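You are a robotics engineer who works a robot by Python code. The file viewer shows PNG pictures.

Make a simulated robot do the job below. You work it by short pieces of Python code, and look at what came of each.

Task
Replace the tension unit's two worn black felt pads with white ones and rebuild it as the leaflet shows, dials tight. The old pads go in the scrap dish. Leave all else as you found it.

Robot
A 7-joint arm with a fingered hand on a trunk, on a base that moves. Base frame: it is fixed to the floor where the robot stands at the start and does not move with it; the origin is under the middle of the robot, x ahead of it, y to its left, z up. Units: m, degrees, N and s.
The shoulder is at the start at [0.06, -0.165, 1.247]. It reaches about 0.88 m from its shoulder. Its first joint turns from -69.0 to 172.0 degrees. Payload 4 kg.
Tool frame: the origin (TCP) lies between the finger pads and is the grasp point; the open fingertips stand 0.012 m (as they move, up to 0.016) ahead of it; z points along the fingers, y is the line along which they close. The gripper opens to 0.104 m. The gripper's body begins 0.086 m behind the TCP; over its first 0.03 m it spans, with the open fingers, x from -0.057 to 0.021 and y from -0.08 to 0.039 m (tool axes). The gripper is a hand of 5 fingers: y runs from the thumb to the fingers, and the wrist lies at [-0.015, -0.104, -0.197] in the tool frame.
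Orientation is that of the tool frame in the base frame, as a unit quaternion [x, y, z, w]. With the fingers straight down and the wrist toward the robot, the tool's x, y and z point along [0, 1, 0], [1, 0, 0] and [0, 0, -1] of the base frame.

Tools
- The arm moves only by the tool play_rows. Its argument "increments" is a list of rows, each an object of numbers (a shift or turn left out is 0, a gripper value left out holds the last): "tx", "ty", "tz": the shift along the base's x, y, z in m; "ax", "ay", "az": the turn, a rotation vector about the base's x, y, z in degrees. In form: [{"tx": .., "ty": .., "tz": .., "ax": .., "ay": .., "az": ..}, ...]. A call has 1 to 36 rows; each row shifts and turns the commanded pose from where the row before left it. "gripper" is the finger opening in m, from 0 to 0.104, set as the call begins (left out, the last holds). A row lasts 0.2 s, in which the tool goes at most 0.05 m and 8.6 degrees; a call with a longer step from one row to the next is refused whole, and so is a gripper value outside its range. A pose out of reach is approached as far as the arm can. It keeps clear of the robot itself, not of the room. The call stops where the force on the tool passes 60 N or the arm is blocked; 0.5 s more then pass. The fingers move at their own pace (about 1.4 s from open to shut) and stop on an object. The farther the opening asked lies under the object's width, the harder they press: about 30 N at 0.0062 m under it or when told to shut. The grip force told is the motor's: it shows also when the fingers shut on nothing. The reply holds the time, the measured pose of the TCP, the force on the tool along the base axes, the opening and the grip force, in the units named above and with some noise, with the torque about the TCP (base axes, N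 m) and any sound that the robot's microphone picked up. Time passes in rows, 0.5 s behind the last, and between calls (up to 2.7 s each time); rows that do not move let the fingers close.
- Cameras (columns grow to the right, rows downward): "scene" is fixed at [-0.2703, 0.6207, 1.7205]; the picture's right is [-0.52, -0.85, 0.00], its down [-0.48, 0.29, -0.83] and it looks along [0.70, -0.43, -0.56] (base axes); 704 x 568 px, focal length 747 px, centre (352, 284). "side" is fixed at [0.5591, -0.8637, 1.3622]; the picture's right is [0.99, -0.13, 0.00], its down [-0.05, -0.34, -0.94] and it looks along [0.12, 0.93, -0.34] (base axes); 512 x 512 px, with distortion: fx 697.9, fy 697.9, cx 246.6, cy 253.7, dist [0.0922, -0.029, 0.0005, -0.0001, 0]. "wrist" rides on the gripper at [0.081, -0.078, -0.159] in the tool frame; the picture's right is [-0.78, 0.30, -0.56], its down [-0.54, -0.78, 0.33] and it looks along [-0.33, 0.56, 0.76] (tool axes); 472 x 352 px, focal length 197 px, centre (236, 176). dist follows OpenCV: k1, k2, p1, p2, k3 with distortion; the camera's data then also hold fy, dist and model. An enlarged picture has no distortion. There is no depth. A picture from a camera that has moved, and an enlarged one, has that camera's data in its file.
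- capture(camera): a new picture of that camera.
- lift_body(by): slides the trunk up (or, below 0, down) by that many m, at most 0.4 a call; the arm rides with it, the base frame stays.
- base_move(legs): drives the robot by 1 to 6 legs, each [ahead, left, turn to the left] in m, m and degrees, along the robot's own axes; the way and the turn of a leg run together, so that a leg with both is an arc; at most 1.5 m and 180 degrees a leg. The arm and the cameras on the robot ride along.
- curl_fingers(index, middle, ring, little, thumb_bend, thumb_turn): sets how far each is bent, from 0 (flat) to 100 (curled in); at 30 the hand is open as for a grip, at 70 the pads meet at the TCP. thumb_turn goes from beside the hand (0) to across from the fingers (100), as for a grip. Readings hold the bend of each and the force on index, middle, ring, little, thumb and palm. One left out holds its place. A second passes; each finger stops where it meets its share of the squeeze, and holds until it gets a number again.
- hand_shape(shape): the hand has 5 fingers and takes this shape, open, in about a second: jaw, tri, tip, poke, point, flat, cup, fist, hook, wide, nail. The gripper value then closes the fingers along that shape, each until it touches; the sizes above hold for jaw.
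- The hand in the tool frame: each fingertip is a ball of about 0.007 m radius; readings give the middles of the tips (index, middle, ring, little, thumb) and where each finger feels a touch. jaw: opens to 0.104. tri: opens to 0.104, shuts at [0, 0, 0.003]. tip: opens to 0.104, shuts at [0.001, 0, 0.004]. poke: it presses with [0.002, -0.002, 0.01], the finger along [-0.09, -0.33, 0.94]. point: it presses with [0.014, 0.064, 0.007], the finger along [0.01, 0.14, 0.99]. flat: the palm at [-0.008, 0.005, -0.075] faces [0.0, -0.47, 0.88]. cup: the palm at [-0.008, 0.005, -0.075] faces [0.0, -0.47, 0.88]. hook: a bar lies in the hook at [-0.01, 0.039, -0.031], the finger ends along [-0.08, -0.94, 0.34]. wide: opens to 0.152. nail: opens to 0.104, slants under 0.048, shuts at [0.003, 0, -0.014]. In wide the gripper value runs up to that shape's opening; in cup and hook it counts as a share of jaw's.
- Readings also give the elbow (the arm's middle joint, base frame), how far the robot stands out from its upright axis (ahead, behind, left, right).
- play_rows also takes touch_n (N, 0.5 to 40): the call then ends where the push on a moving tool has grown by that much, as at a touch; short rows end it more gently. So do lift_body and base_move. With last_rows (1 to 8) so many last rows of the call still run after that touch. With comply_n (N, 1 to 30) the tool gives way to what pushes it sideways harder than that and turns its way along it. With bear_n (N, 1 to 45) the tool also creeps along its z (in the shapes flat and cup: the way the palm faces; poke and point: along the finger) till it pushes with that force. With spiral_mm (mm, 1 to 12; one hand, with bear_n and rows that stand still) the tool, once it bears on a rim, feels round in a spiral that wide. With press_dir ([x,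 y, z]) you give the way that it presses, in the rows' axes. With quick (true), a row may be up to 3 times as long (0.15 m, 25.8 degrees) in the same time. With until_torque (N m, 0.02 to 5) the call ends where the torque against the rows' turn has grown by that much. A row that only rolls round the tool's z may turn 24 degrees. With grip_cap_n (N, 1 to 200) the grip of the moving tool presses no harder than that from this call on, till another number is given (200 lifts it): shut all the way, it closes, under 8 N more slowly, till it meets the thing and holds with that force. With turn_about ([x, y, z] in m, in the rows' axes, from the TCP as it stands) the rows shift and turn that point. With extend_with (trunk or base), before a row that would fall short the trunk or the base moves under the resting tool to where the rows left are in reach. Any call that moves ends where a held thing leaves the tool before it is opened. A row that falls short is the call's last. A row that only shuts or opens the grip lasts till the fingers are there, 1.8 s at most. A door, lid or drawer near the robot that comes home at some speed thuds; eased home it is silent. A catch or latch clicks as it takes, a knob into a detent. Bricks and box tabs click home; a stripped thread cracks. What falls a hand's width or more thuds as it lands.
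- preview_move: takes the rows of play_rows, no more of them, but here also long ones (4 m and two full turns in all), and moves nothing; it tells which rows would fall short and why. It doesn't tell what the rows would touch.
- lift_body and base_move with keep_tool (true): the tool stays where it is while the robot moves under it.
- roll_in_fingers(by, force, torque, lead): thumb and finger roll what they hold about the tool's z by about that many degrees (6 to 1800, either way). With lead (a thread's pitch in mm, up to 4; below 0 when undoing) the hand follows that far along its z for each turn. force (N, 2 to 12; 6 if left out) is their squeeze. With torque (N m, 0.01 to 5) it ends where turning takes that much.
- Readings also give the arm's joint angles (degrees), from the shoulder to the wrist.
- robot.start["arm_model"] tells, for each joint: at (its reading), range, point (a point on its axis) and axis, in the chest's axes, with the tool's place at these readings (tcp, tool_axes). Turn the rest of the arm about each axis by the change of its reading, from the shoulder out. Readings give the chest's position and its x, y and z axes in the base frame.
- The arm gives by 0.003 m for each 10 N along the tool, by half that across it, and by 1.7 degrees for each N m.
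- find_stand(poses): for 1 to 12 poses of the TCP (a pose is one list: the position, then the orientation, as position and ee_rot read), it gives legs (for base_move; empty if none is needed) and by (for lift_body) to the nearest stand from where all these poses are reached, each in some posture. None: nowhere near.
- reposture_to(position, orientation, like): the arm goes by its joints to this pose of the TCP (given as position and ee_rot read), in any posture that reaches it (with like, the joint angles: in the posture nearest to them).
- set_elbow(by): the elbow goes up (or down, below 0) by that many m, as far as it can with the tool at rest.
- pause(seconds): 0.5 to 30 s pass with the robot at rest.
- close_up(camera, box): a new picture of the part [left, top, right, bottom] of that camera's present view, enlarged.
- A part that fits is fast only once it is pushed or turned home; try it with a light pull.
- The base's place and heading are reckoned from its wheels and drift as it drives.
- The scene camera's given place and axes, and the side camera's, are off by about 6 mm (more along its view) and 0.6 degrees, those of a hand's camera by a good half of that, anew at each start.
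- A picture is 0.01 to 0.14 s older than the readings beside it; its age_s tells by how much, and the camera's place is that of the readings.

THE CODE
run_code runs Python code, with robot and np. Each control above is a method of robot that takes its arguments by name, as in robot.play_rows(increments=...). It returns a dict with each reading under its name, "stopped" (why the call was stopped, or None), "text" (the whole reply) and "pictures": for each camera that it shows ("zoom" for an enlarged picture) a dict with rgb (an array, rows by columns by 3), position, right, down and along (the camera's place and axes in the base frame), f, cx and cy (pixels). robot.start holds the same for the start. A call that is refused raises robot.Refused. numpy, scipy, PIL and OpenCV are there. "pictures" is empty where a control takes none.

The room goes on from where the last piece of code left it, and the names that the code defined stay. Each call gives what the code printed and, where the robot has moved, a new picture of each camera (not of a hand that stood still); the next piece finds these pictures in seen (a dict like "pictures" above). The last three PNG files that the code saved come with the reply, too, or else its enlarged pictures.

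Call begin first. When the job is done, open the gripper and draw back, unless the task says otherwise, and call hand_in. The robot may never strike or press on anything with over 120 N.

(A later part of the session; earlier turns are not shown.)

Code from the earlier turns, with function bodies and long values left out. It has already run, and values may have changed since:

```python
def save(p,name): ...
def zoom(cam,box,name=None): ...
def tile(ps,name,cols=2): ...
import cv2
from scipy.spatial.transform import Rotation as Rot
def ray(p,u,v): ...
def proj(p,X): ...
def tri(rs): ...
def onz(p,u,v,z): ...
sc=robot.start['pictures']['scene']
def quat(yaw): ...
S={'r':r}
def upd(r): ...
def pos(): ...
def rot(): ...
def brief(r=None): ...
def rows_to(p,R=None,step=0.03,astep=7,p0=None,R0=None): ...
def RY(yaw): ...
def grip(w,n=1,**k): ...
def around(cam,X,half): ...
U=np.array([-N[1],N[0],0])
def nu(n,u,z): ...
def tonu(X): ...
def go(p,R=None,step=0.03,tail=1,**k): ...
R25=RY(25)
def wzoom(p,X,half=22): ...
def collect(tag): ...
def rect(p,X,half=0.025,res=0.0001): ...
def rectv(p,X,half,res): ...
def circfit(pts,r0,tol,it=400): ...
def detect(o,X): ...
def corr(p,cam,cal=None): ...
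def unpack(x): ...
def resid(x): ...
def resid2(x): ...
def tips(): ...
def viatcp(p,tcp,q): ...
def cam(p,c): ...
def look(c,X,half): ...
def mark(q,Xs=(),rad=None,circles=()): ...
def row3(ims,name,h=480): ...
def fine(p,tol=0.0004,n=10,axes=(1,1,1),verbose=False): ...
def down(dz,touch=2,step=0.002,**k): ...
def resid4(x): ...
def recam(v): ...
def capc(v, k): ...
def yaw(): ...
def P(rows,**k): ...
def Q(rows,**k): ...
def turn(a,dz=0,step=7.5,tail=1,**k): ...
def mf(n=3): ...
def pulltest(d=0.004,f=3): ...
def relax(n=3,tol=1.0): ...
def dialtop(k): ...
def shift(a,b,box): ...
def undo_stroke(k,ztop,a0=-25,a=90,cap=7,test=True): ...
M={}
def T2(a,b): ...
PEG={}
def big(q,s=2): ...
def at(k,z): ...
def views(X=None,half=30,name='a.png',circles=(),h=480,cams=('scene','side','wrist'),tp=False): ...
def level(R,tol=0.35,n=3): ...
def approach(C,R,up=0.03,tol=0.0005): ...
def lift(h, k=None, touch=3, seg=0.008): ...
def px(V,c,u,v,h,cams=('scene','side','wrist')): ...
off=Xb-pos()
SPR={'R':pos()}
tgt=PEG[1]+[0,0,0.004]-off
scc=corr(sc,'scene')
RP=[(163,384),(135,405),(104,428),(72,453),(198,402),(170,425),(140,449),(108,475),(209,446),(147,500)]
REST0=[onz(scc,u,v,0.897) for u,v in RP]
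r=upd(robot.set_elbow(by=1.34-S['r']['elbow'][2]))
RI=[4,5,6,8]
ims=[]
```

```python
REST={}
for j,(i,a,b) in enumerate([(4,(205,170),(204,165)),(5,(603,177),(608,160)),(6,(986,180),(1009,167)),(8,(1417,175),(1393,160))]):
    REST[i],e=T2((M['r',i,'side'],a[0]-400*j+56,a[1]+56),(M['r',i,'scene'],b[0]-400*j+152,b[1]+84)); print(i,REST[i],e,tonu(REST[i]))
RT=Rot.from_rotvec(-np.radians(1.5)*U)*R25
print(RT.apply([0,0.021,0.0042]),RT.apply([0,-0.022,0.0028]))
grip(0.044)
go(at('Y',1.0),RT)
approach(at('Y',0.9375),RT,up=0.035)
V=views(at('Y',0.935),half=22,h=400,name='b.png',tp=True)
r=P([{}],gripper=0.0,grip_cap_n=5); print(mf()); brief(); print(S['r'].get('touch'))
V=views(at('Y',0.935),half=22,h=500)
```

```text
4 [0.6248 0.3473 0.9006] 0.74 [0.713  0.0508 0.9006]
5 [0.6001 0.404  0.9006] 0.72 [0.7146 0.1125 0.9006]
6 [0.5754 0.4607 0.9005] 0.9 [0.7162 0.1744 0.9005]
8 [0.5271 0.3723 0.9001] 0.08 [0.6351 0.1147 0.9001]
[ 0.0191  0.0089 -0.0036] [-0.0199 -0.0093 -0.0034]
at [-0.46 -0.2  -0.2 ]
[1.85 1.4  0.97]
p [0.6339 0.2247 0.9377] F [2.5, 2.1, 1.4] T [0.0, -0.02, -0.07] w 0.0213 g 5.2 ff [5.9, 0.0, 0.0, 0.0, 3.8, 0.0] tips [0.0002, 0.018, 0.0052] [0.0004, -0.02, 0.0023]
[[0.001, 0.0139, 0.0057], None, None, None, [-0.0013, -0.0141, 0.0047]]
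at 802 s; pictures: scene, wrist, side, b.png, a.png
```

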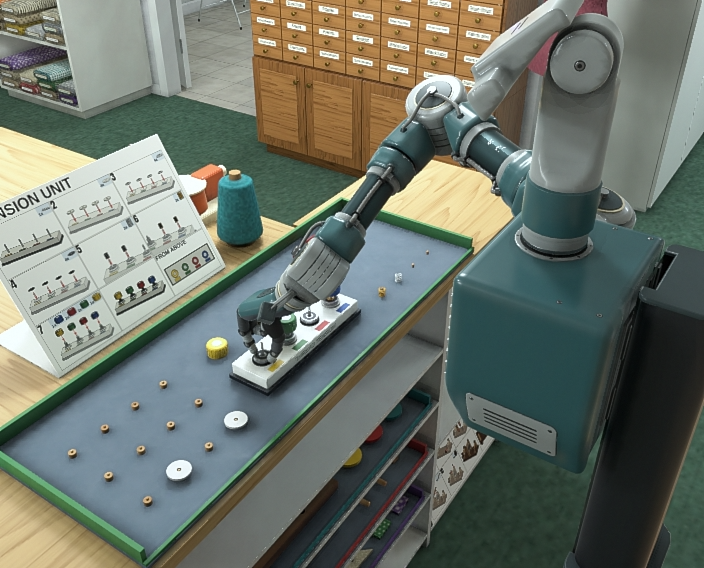

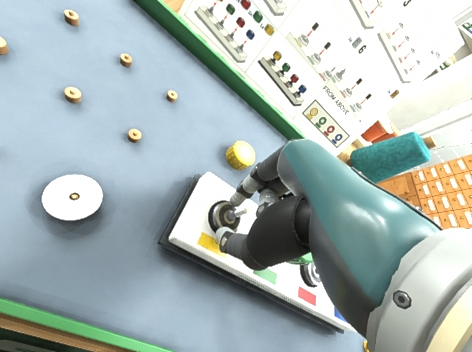

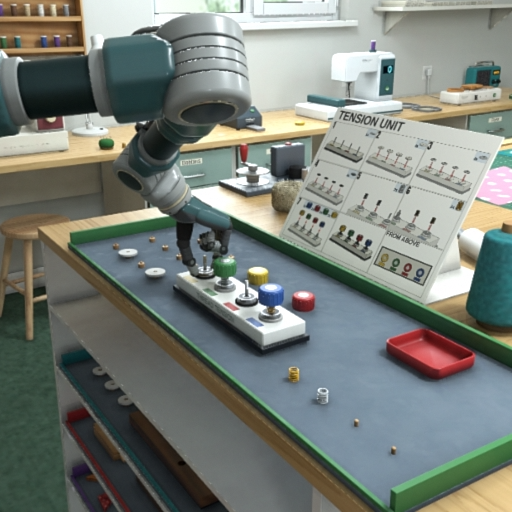

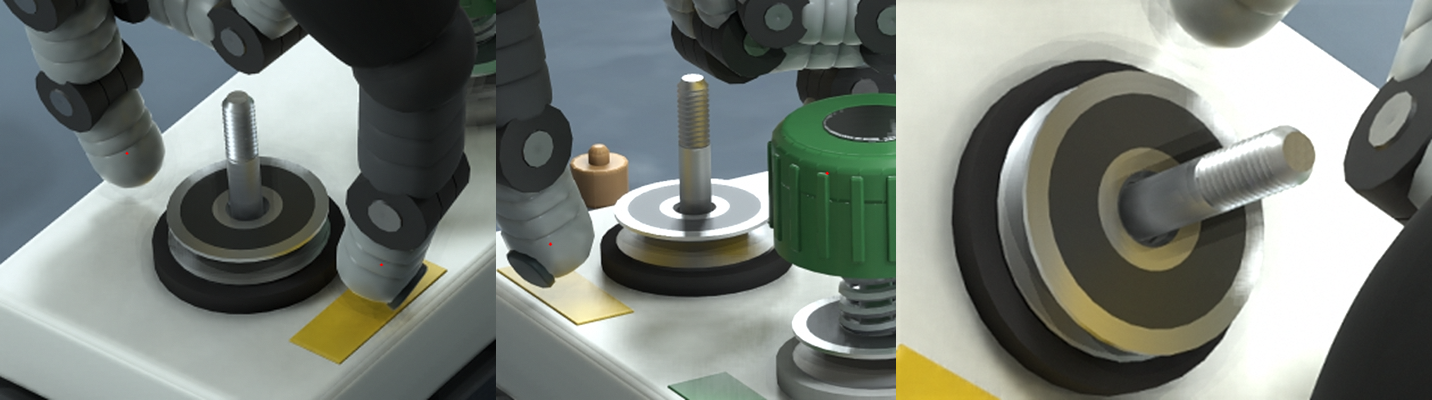

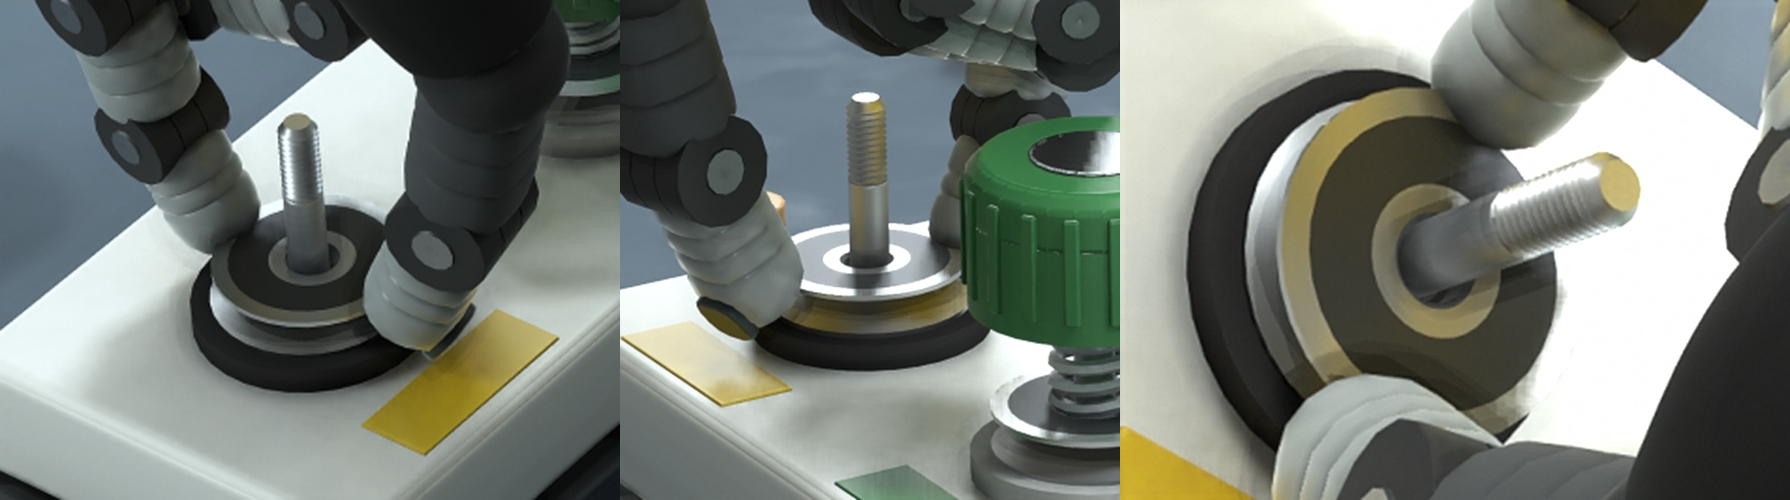

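```python
print(relax(4,0.7)); brief()
print(lift(0.04)); upd(robot.pause(seconds=0.6)); brief(); print(S['r'].get('touch'))
V=views(half=22,h=500,circles=[(pos()+[0,0,-0.0043],0.015)])
```

```text
[0.4  0.21 1.87]
p [0.6342 0.2237 0.939 ] F [1.1, -0.2, 1.5] T [-0.01, -0.04, 0.02] w 0.0235 g 4.3 ff [4.5, 0.0, 0.0, 0.1, 4.1, 0.0] tips [0.0016, 0.0168, 0.0045] [0.0, -0.0199, 0.0024]
STOPPED: stopped in row 4: the held thing left the tool; the commanded pose is now the measured one
False
p [0.6351 0.2242 0.9501] F [1.5, 0.6, 0.7] T [0.01, 0.0, -0.03] w 0.0192 g 4.9 ff [2.9, 0.1, 0.1, 0.1, 0.0, 0.1] tips [0.0006, 0.0103, 0.0024] [0.0009, -0.014, 0.0016]
[[0.0002, 0.0121, 0.0106], None, None, None, None]
at 810 s; pictures: scene, wrist, side, a.png
```

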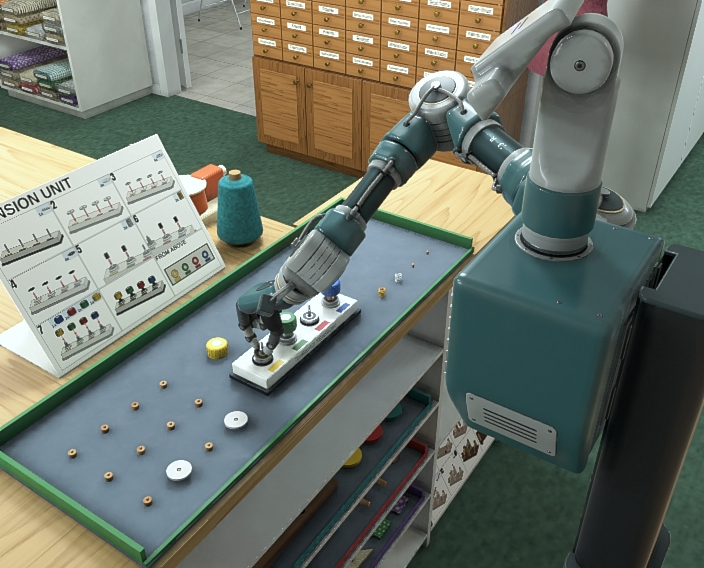

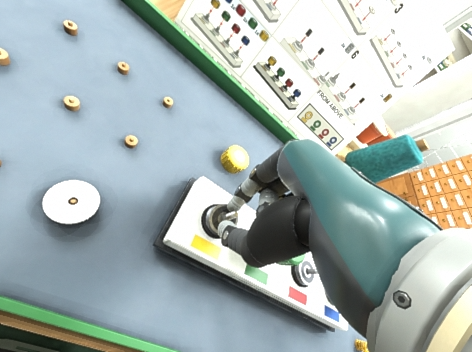

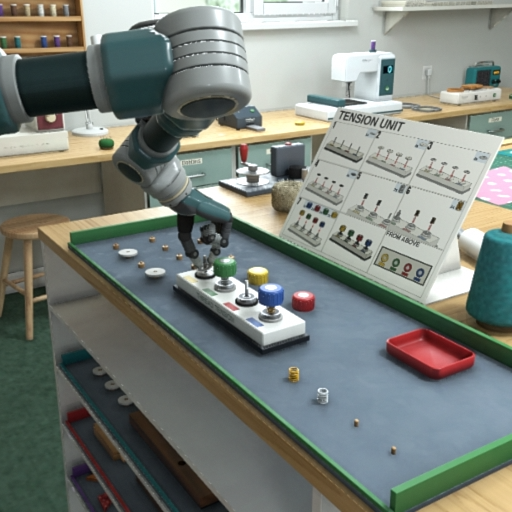

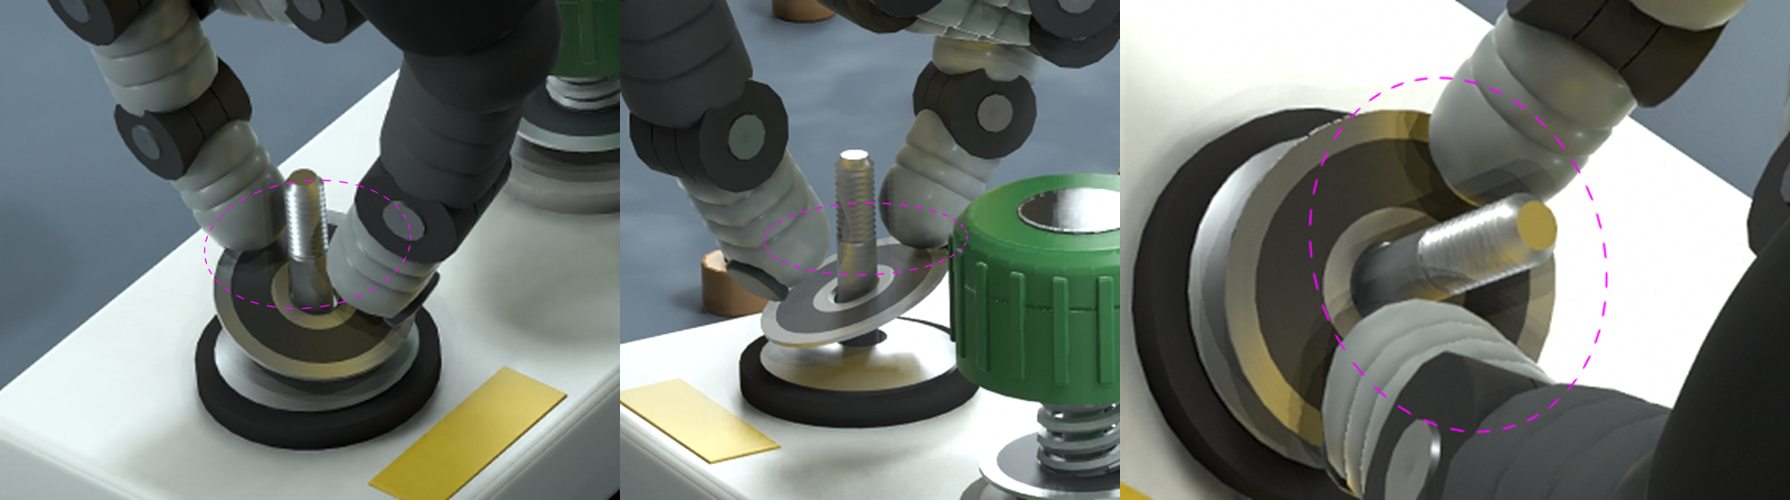

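```python
grip(0.044,2); brief()
V=views(at('Y',0.935),half=22,h=500,circles=[(at('Y',0.9333),0.015)])
```

```text
p [0.6341 0.224  0.9489] F [0.9, 0.5, -0.7] T [0.03, 0.01, 0.01] w 0.0428 g 0.0 ff [0.0, 0.0, 0.0, 0.1, 0.0, 0.1] tips [-0.0001, 0.0296, 0.0045] [-0.0001, -0.0301, 0.0039]
at 814 s; pictures: scene, wrist, side, a.png
```

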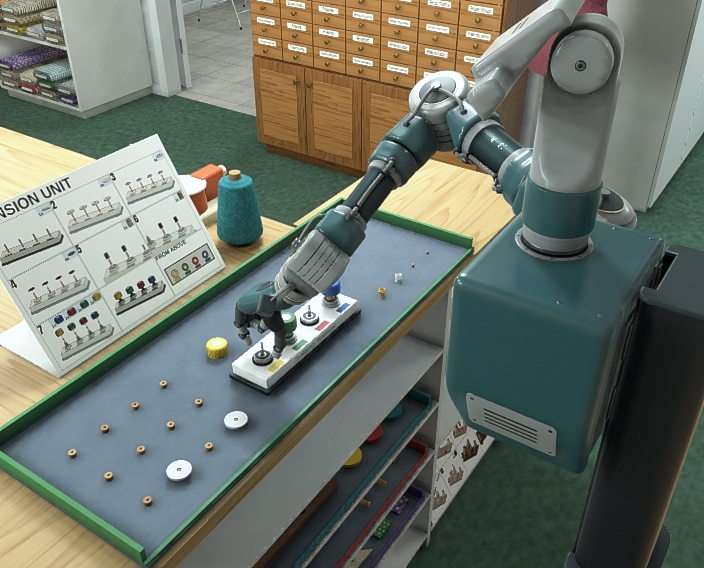

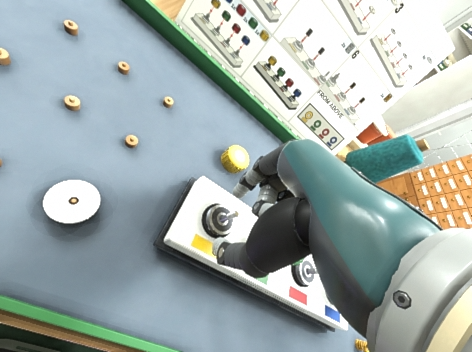

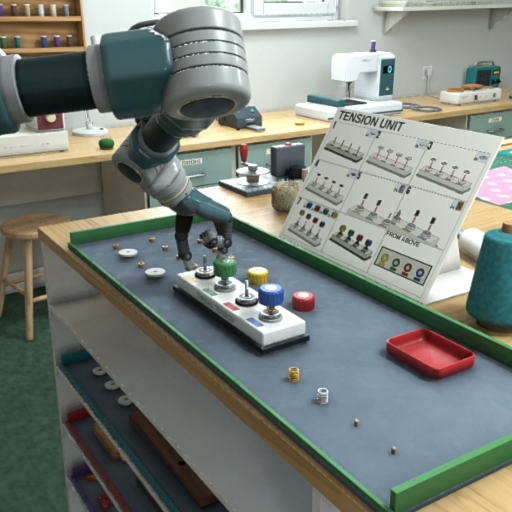

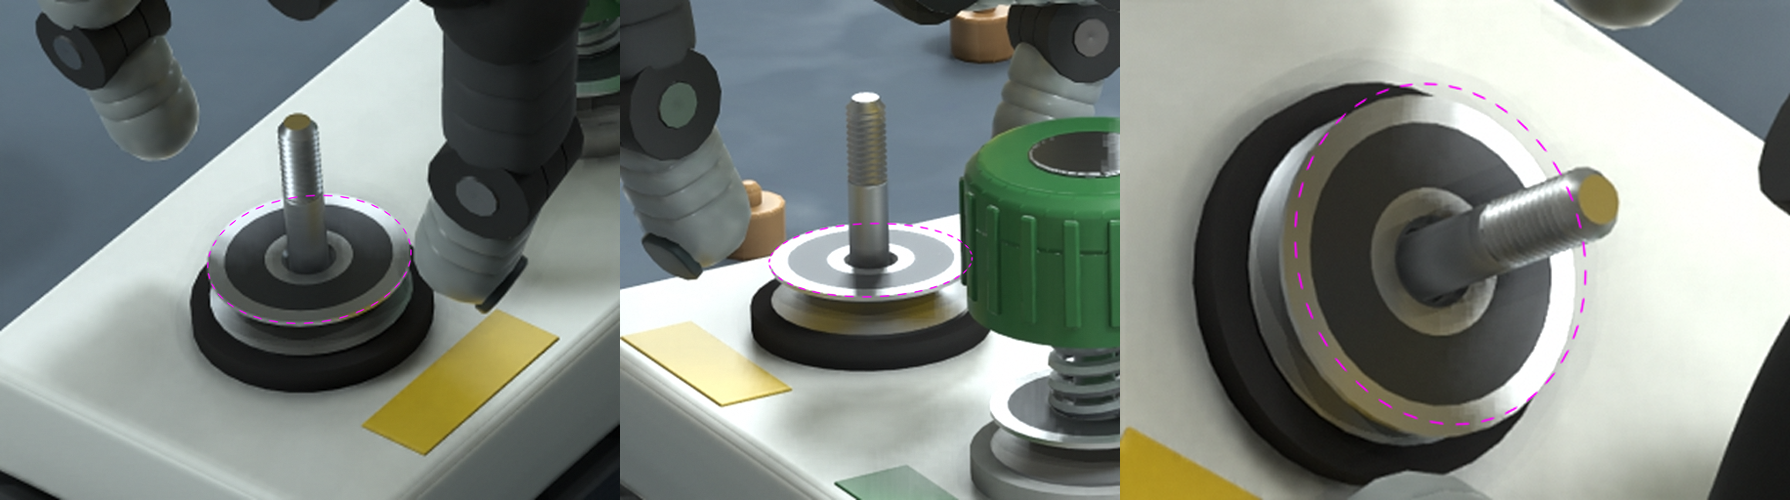

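```python
go(at('Y',1.0),R25,step=0.015)
go(nu(0.62,0.0,0.985),RY(-1)); level(RY(-1))
upd(robot.hand_shape(shape='nail'))
ims=[];NV={}
for w in (0.048,0.04,0.034,0.026):
    r=grip(w,2,grip_cap_n=5); print(w,r['width'],r['fingertips'][0],r['fingertips'][4],pos())
    v=look('side',pos()+[0,0,0.014],30); NV[w]=(v,pos(),rot(),tips())
    v2=big(v,1.9); im=mark(v2,tips()); 
    for yy in np.arange(-0.04,0.041,0.01):
        for zz in (-0.02,-0.01,0):
            uv=proj(v2,pos()+rot().apply([0.002,yy,zz])); cv2.drawMarker(im,(int(uv[0]),int(uv[1])),(0,255,0),cv2.MARKER_CROSS,8,1)
    ims.append(im[250:680])
tile(ims,'a.png',2)
```

```text
0.048 0.0481 [0.0011, 0.0316, -0.013] [0.0003, -0.0318, -0.0136] [0.5623 0.2631 0.9875]
0.04 0.0406 [0.001, 0.0274, -0.0147] [0.0015, -0.0274, -0.0149] [0.5623 0.2631 0.9875]
0.034 0.0336 [0.0018, 0.0239, -0.0145] [0.0013, -0.0246, -0.015] [0.5623 0.2631 0.9875]
0.026 0.0265 [0.0019, 0.0211, -0.0142] [0.0013, -0.021, -0.0142] [0.5623 0.2631 0.9875]
at 822 s; pictures: scene, wrist, side, a.png
```

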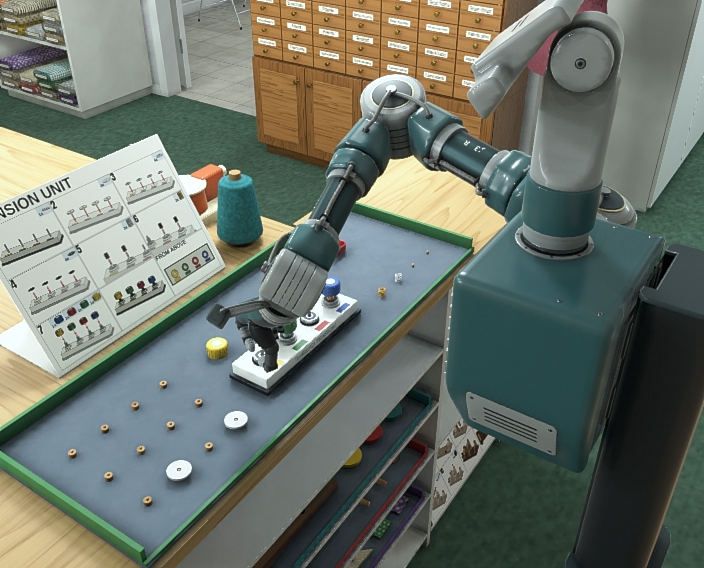

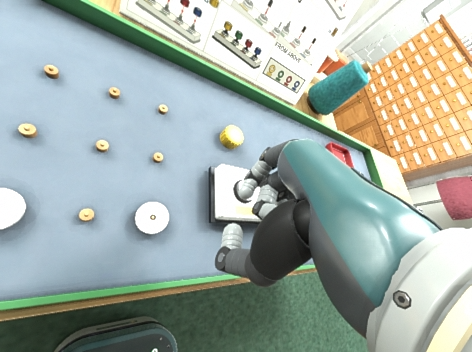

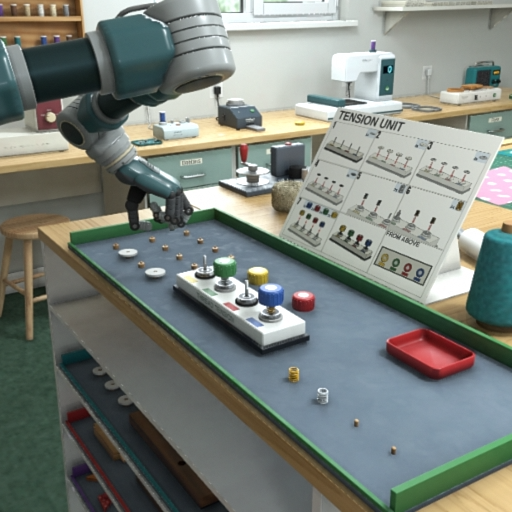

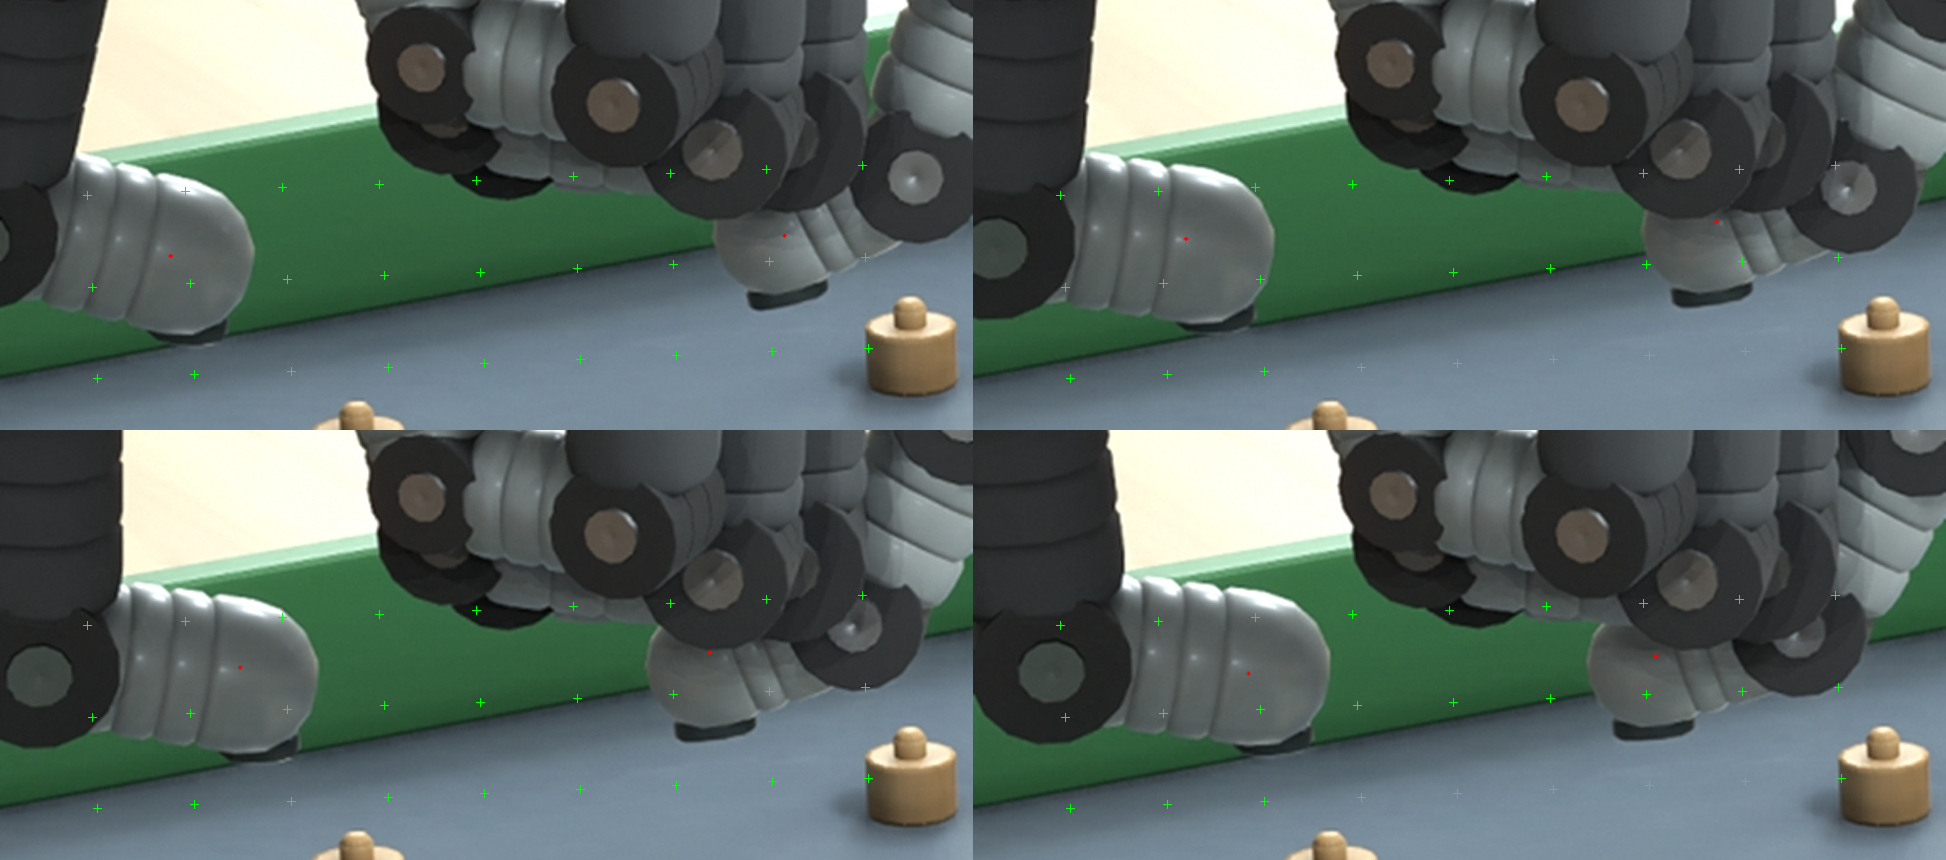

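```python
RN=RY(40)
grip(0.042)
def tcp_for(X,R,o): return np.array(X)-R.apply(o)
NO=np.array([0.0018,0,-0.0062])   # point midway between the nails' undersides
go(tcp_for(at('Y',0.99),RN,NO),RN); level(RN)
C=tcp_for(at('Y',0.9305),RN,NO)
go(C+[0,0,0.035],step=0.01); fine(C+[0,0,0.035],tol=0.0006)
for i in range(3):
    r=down(0.01,1.5,0.002)
    if r['stopped']: break
    fine(np.r_[C[:2],pos()[2]],tol=0.0006,n=4,axes=(1,1,0))
brief(); print(S['r'].get('touch'),(pos()-C)*1000)
V=views(at('Y',0.945),half=36,h=500)
```

```text
p [0.6356 0.2235 0.9284] F [-0.2, -0.1, 0.7] T [-0.01, 0.0, 0.0] w 0.0416 g 0.2 ff [0.0, 0.0, 0.0, 0.0, 0.0, 0.0] tips [0.0011, 0.0274, -0.0141] [0.0019, -0.0288, -0.0152]
None [0.4874 0.2775 4.1   ]
at 837 s; pictures: scene, wrist, side, a.png
```

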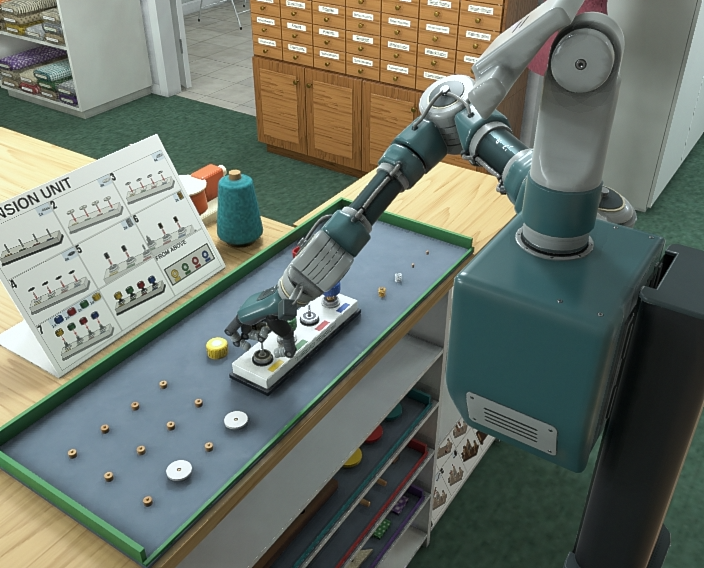

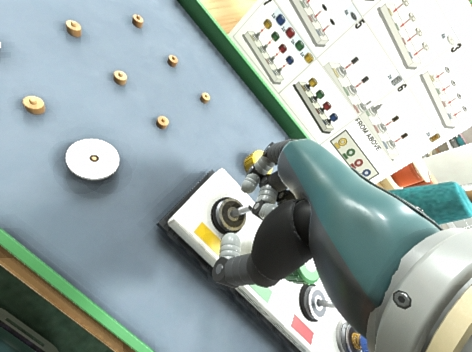

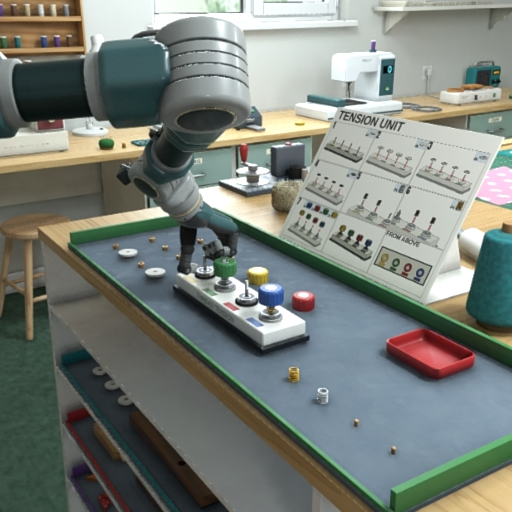

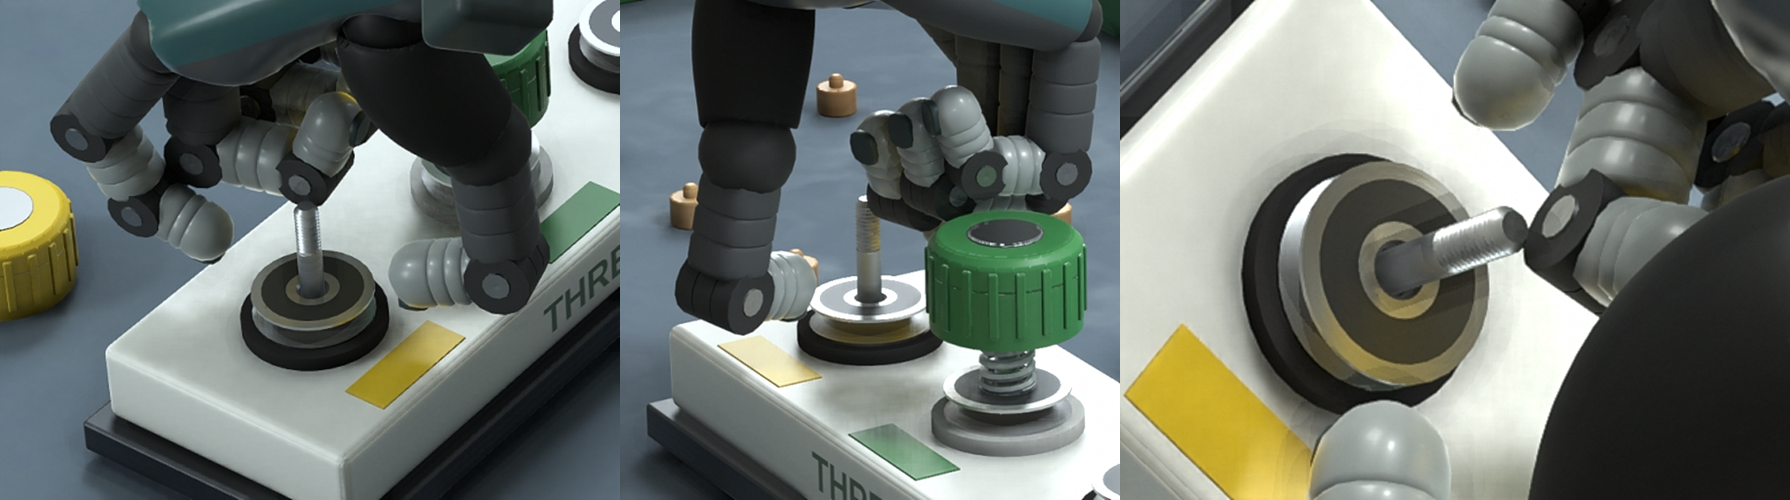

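```python
r=down(0.0035,1.5,0.001); print(fine(C,tol=0.0005)*1000); brief(); print(S['r'].get('touch'))
r=P([{}],gripper=0.0,grip_cap_n=4); print(mf()); brief(); print(S['r'].get('touch'))
V=views(at('Y',0.94),half=26,h=500)
```

```text
[-0.1874  0.2225 -0.2   ]
p [0.6353 0.223  0.9245] F [-0.6, 0.2, 0.9] T [0.01, 0.01, 0.01] w 0.0416 g 0.0 ff [0.0, 0.0, 0.0, 0.0, 0.0, 0.1] tips [0.0011, 0.0274, -0.0141] [0.0019, -0.0288, -0.0152]
None
[ 0.    0.28 -0.06]
p [0.6358 0.2231 0.924 ] F [-0.6, -1.0, 0.1] T [-0.02, -0.03, -0.02] w 0.0236 g 4.1 ff [7.2, 0.1, 0.0, 0.0, 4.6, 0.1] tips [0.0037, 0.0175, -0.0131] [0.0032, -0.0213, -0.0153]
[[0.001, 0.0141, -0.0079], None, None, None, [0.0044, -0.0164, -0.0078]]
at 846 s; pictures: scene, wrist, side, a.png
```

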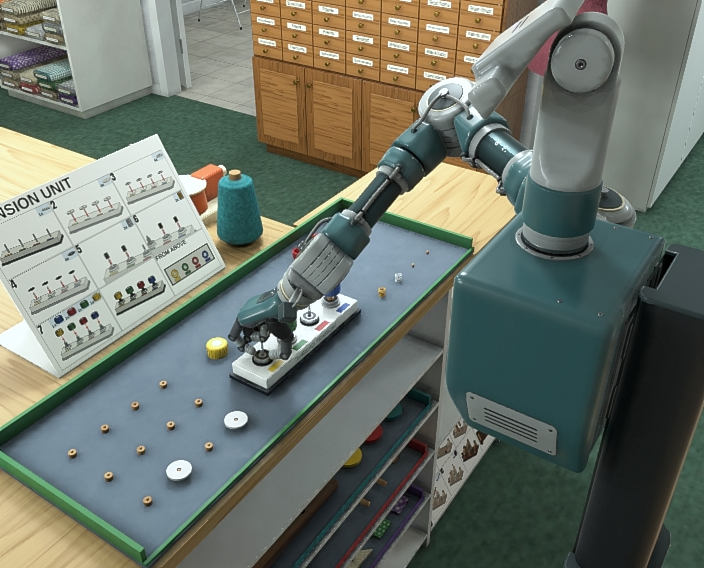

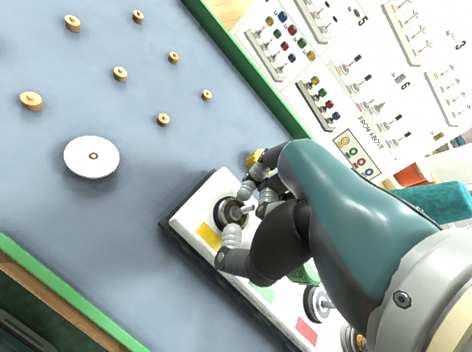

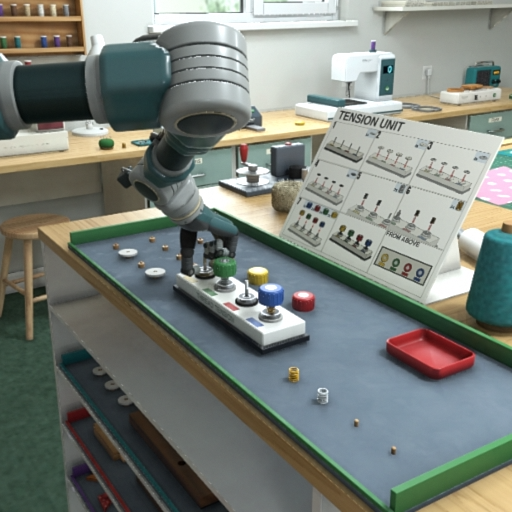

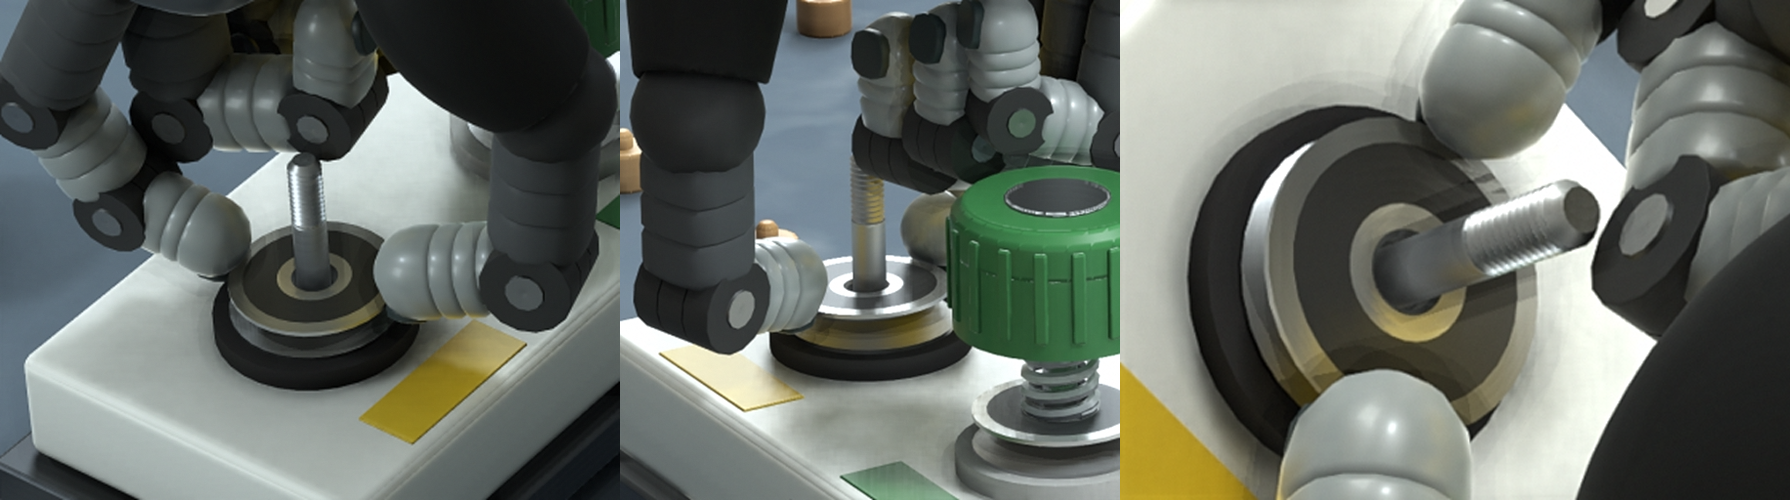

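```python
print(lift(0.010)); upd(robot.pause(seconds=0.6)); brief(); print(S['r'].get('touch'))
V=views(at('Y',0.945),half=26,h=500)
```

```text
True
p [0.6362 0.223  0.9325] F [3.1, 1.5, -1.1] T [0.02, 0.0, -0.02] w 0.0229 g 4.2 ff [8.0, 0.1, 0.0, 0.0, 3.4, 0.0] tips [0.0037, 0.0175, -0.0131] [0.0032, -0.0213, -0.0153]
[[0.001, 0.0137, -0.0074], None, None, None, [0.0037, -0.0156, -0.0084]]
at 848 s; pictures: scene, wrist, side, a.png
```

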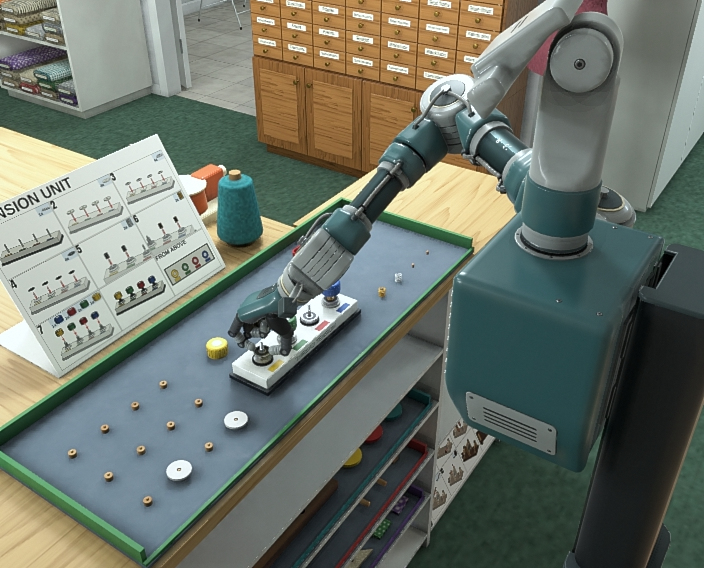

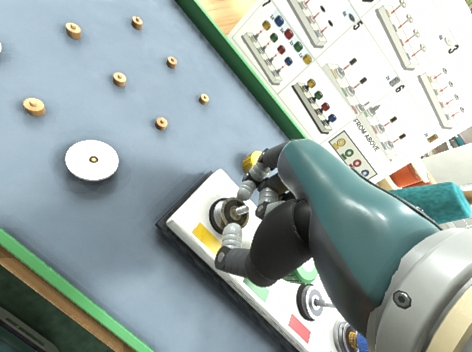

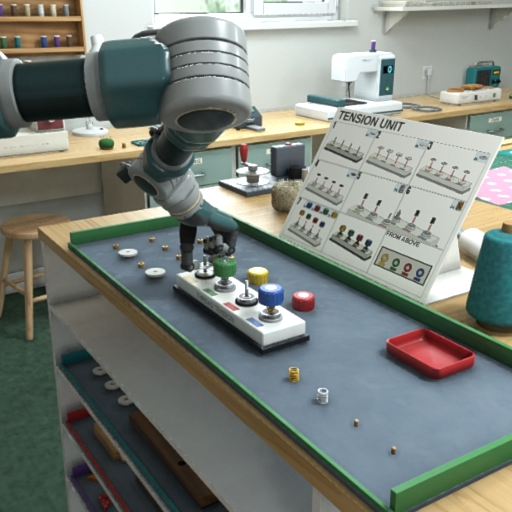

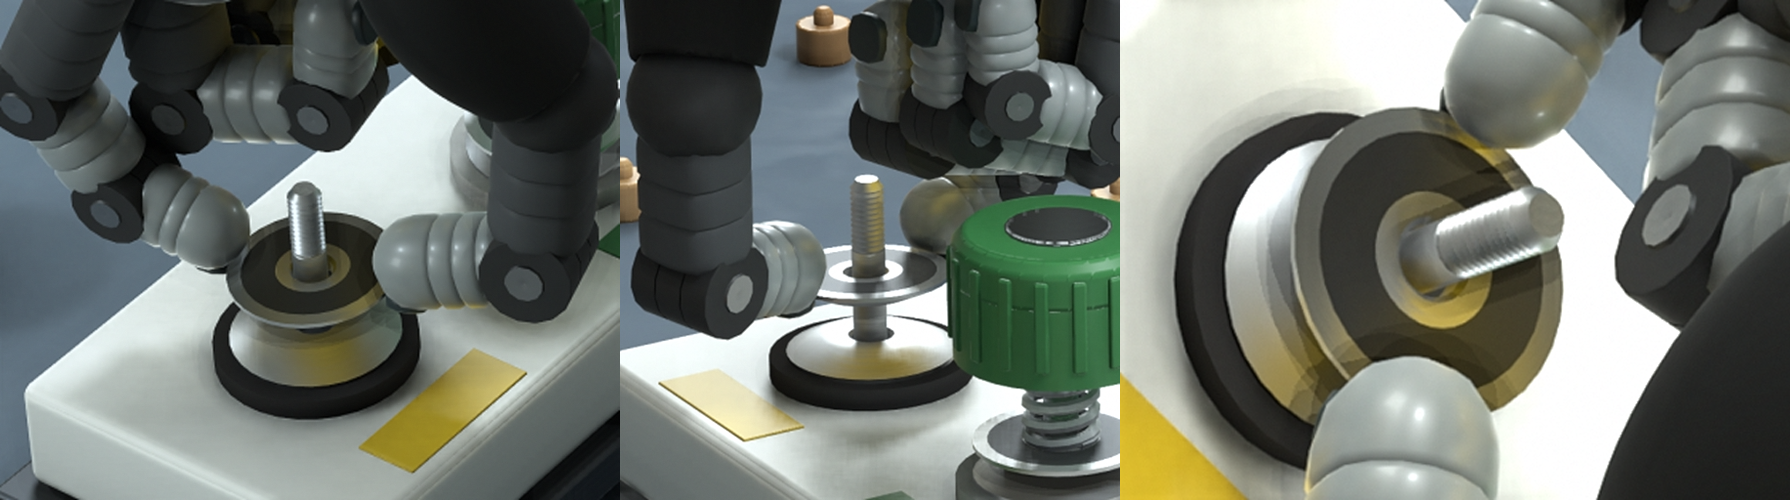

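```python
def lift2(h,seg=0.005,touch=3):
    z0=pos()[2]
    while pos()[2]<z0+h:
        F=mf(3); f=F[:2]; d=np.clip(f*0.0003,-0.0008,0.0008) if np.linalg.norm(f)>0.8 else np.zeros(2)
        print(round(pos()[2],4),F.round(1),end=' | ')
        r=P([{'tx':d[0],'ty':d[1]}]+[{'tz':seg/3}]*3,touch_n=touch)
        if r['stopped'] and 'left' in r['stopped']: return False
    return True
print(lift2(0.022)); P([{'tz':0.003}]*4+[{}]); upd(robot.pause(seconds=0.6)); brief(); print(S['r'].get('touch'))
V=views(pos()+[0,0,0.004],half=24,h=500,circles=[(pos()+rot().apply([0.002,-0.001,-0.009]),0.015)])
```

```text
0.9325 [ 2.5  1.1 -1.2] | 0.9369 [ 0.9  0.8 -0.1] | 0.9429 [-0.2 -0.1 -0.3] | 0.9467 [-0.3  0.2  0.1] | 0.9529 [-0.2 -0.1  0.4] | True
p [0.636  0.2232 0.968 ] F [0.0, -0.5, 0.0] T [-0.01, -0.05, 0.04] w 0.0224 g 3.7 ff [8.3, 0.1, 0.1, 0.1, 5.4, 0.0] tips [0.0037, 0.0175, -0.0131] [0.0019, -0.0209, -0.0136]
[[0.0015, 0.014, -0.0083], None, None, None, [0.004, -0.0157, -0.0068]]
at 859 s; pictures: scene, wrist, side, a.png
```

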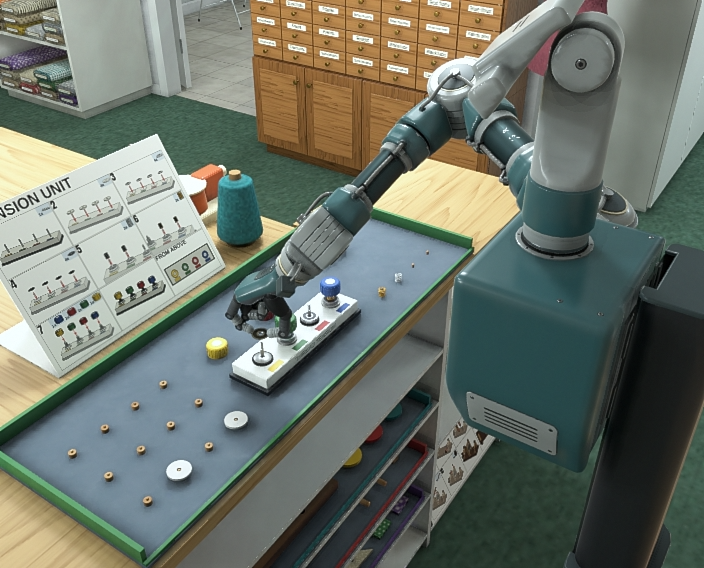

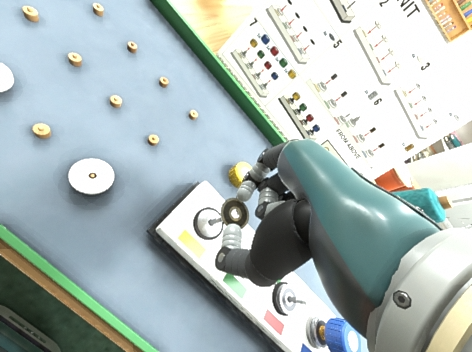

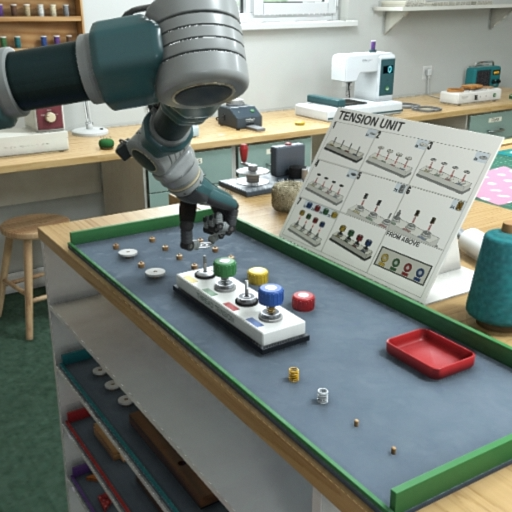

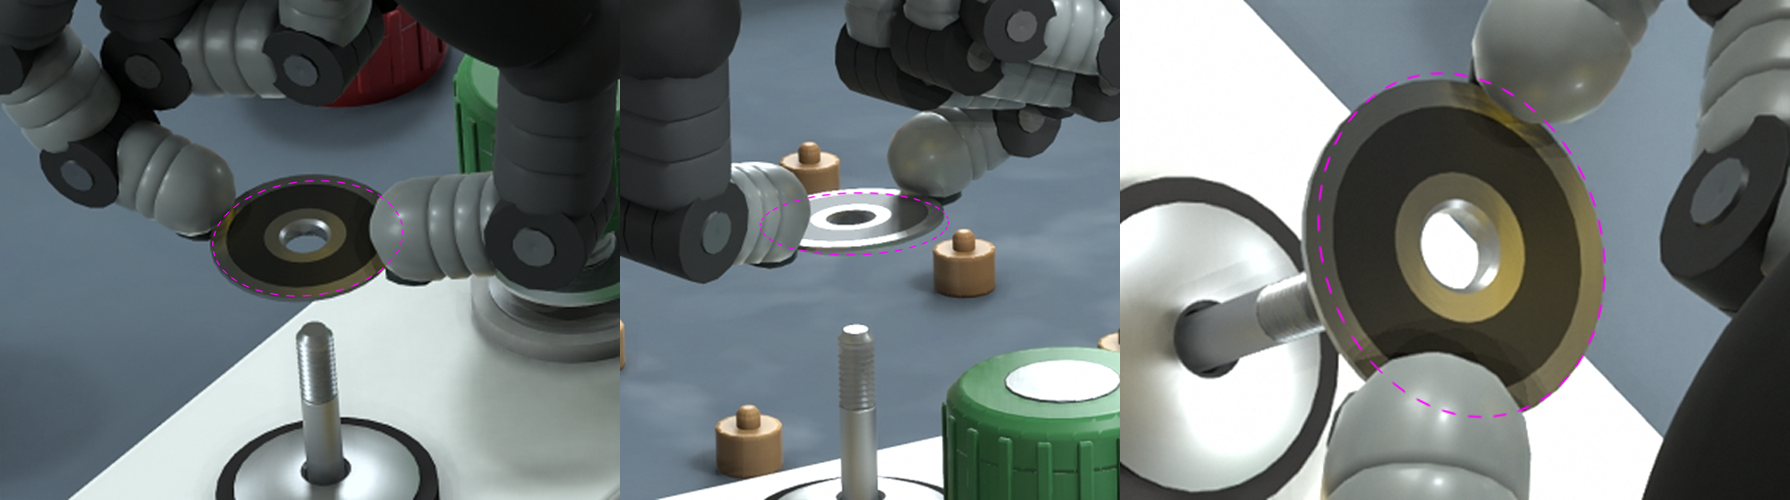

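```python
def inhand(a,b,h=500):
    X,e=T2(px(V,'scene',*a,h),px(V,'side',*b,h)); o=rot().inv().apply(X-pos()); print('in hand',(o*1000).round(2),'err',e); return o
o=inhand((304,235),(853,216))
WO=[(px(V,'wrist',1460,246,500),o.copy())]
print(proj(V['wrist'],pos()+rot().apply(o)),WO[0][0][1:])
RN=RY(45)
def carry(X,o,R,gap,zsafe=0.985):
    if pos()[2]<zsafe-0.003: go(np.r_[pos()[:2],zsafe],step=0.012)
    C=tcp_for(np.array(X)+[0,0,gap],R,o)
    go(np.r_[C[:2],max(zsafe,C[2]+0.01)],R,step=0.02); go(C+[0,0,0.008],R,step=0.012); level(R)
    return fine(C,tol=0.0005,verbose=True)
carry(REST[6],o,RN,0.007); brief(); print(S['r']['elbow'])
V=views(REST[6]+[0,0,0.005],half=22,h=500,circles=[(pos()+rot().apply(o),0.004),(REST[6],0.001)])
```

```text
in hand [  2.67  -0.65 -10.  ] err 0.07
[245.9057 162.4106] (239.36, 173.184)
fine 9 [ 0.83 -0.08  0.77]
p [0.5769 0.4594 0.8967] F [1.0, 1.0, 0.8] T [0.02, 0.0, 0.01] w 0.0218 g 3.5 ff [9.1, 0.1, 0.0, 0.0, 4.8, 0.0] tips [0.0025, 0.0182, -0.0134] [0.0015, -0.0209, -0.0151]
[0.5686, 0.0858, 1.2222]
at 871 s; pictures: scene, wrist, side, a.png
```

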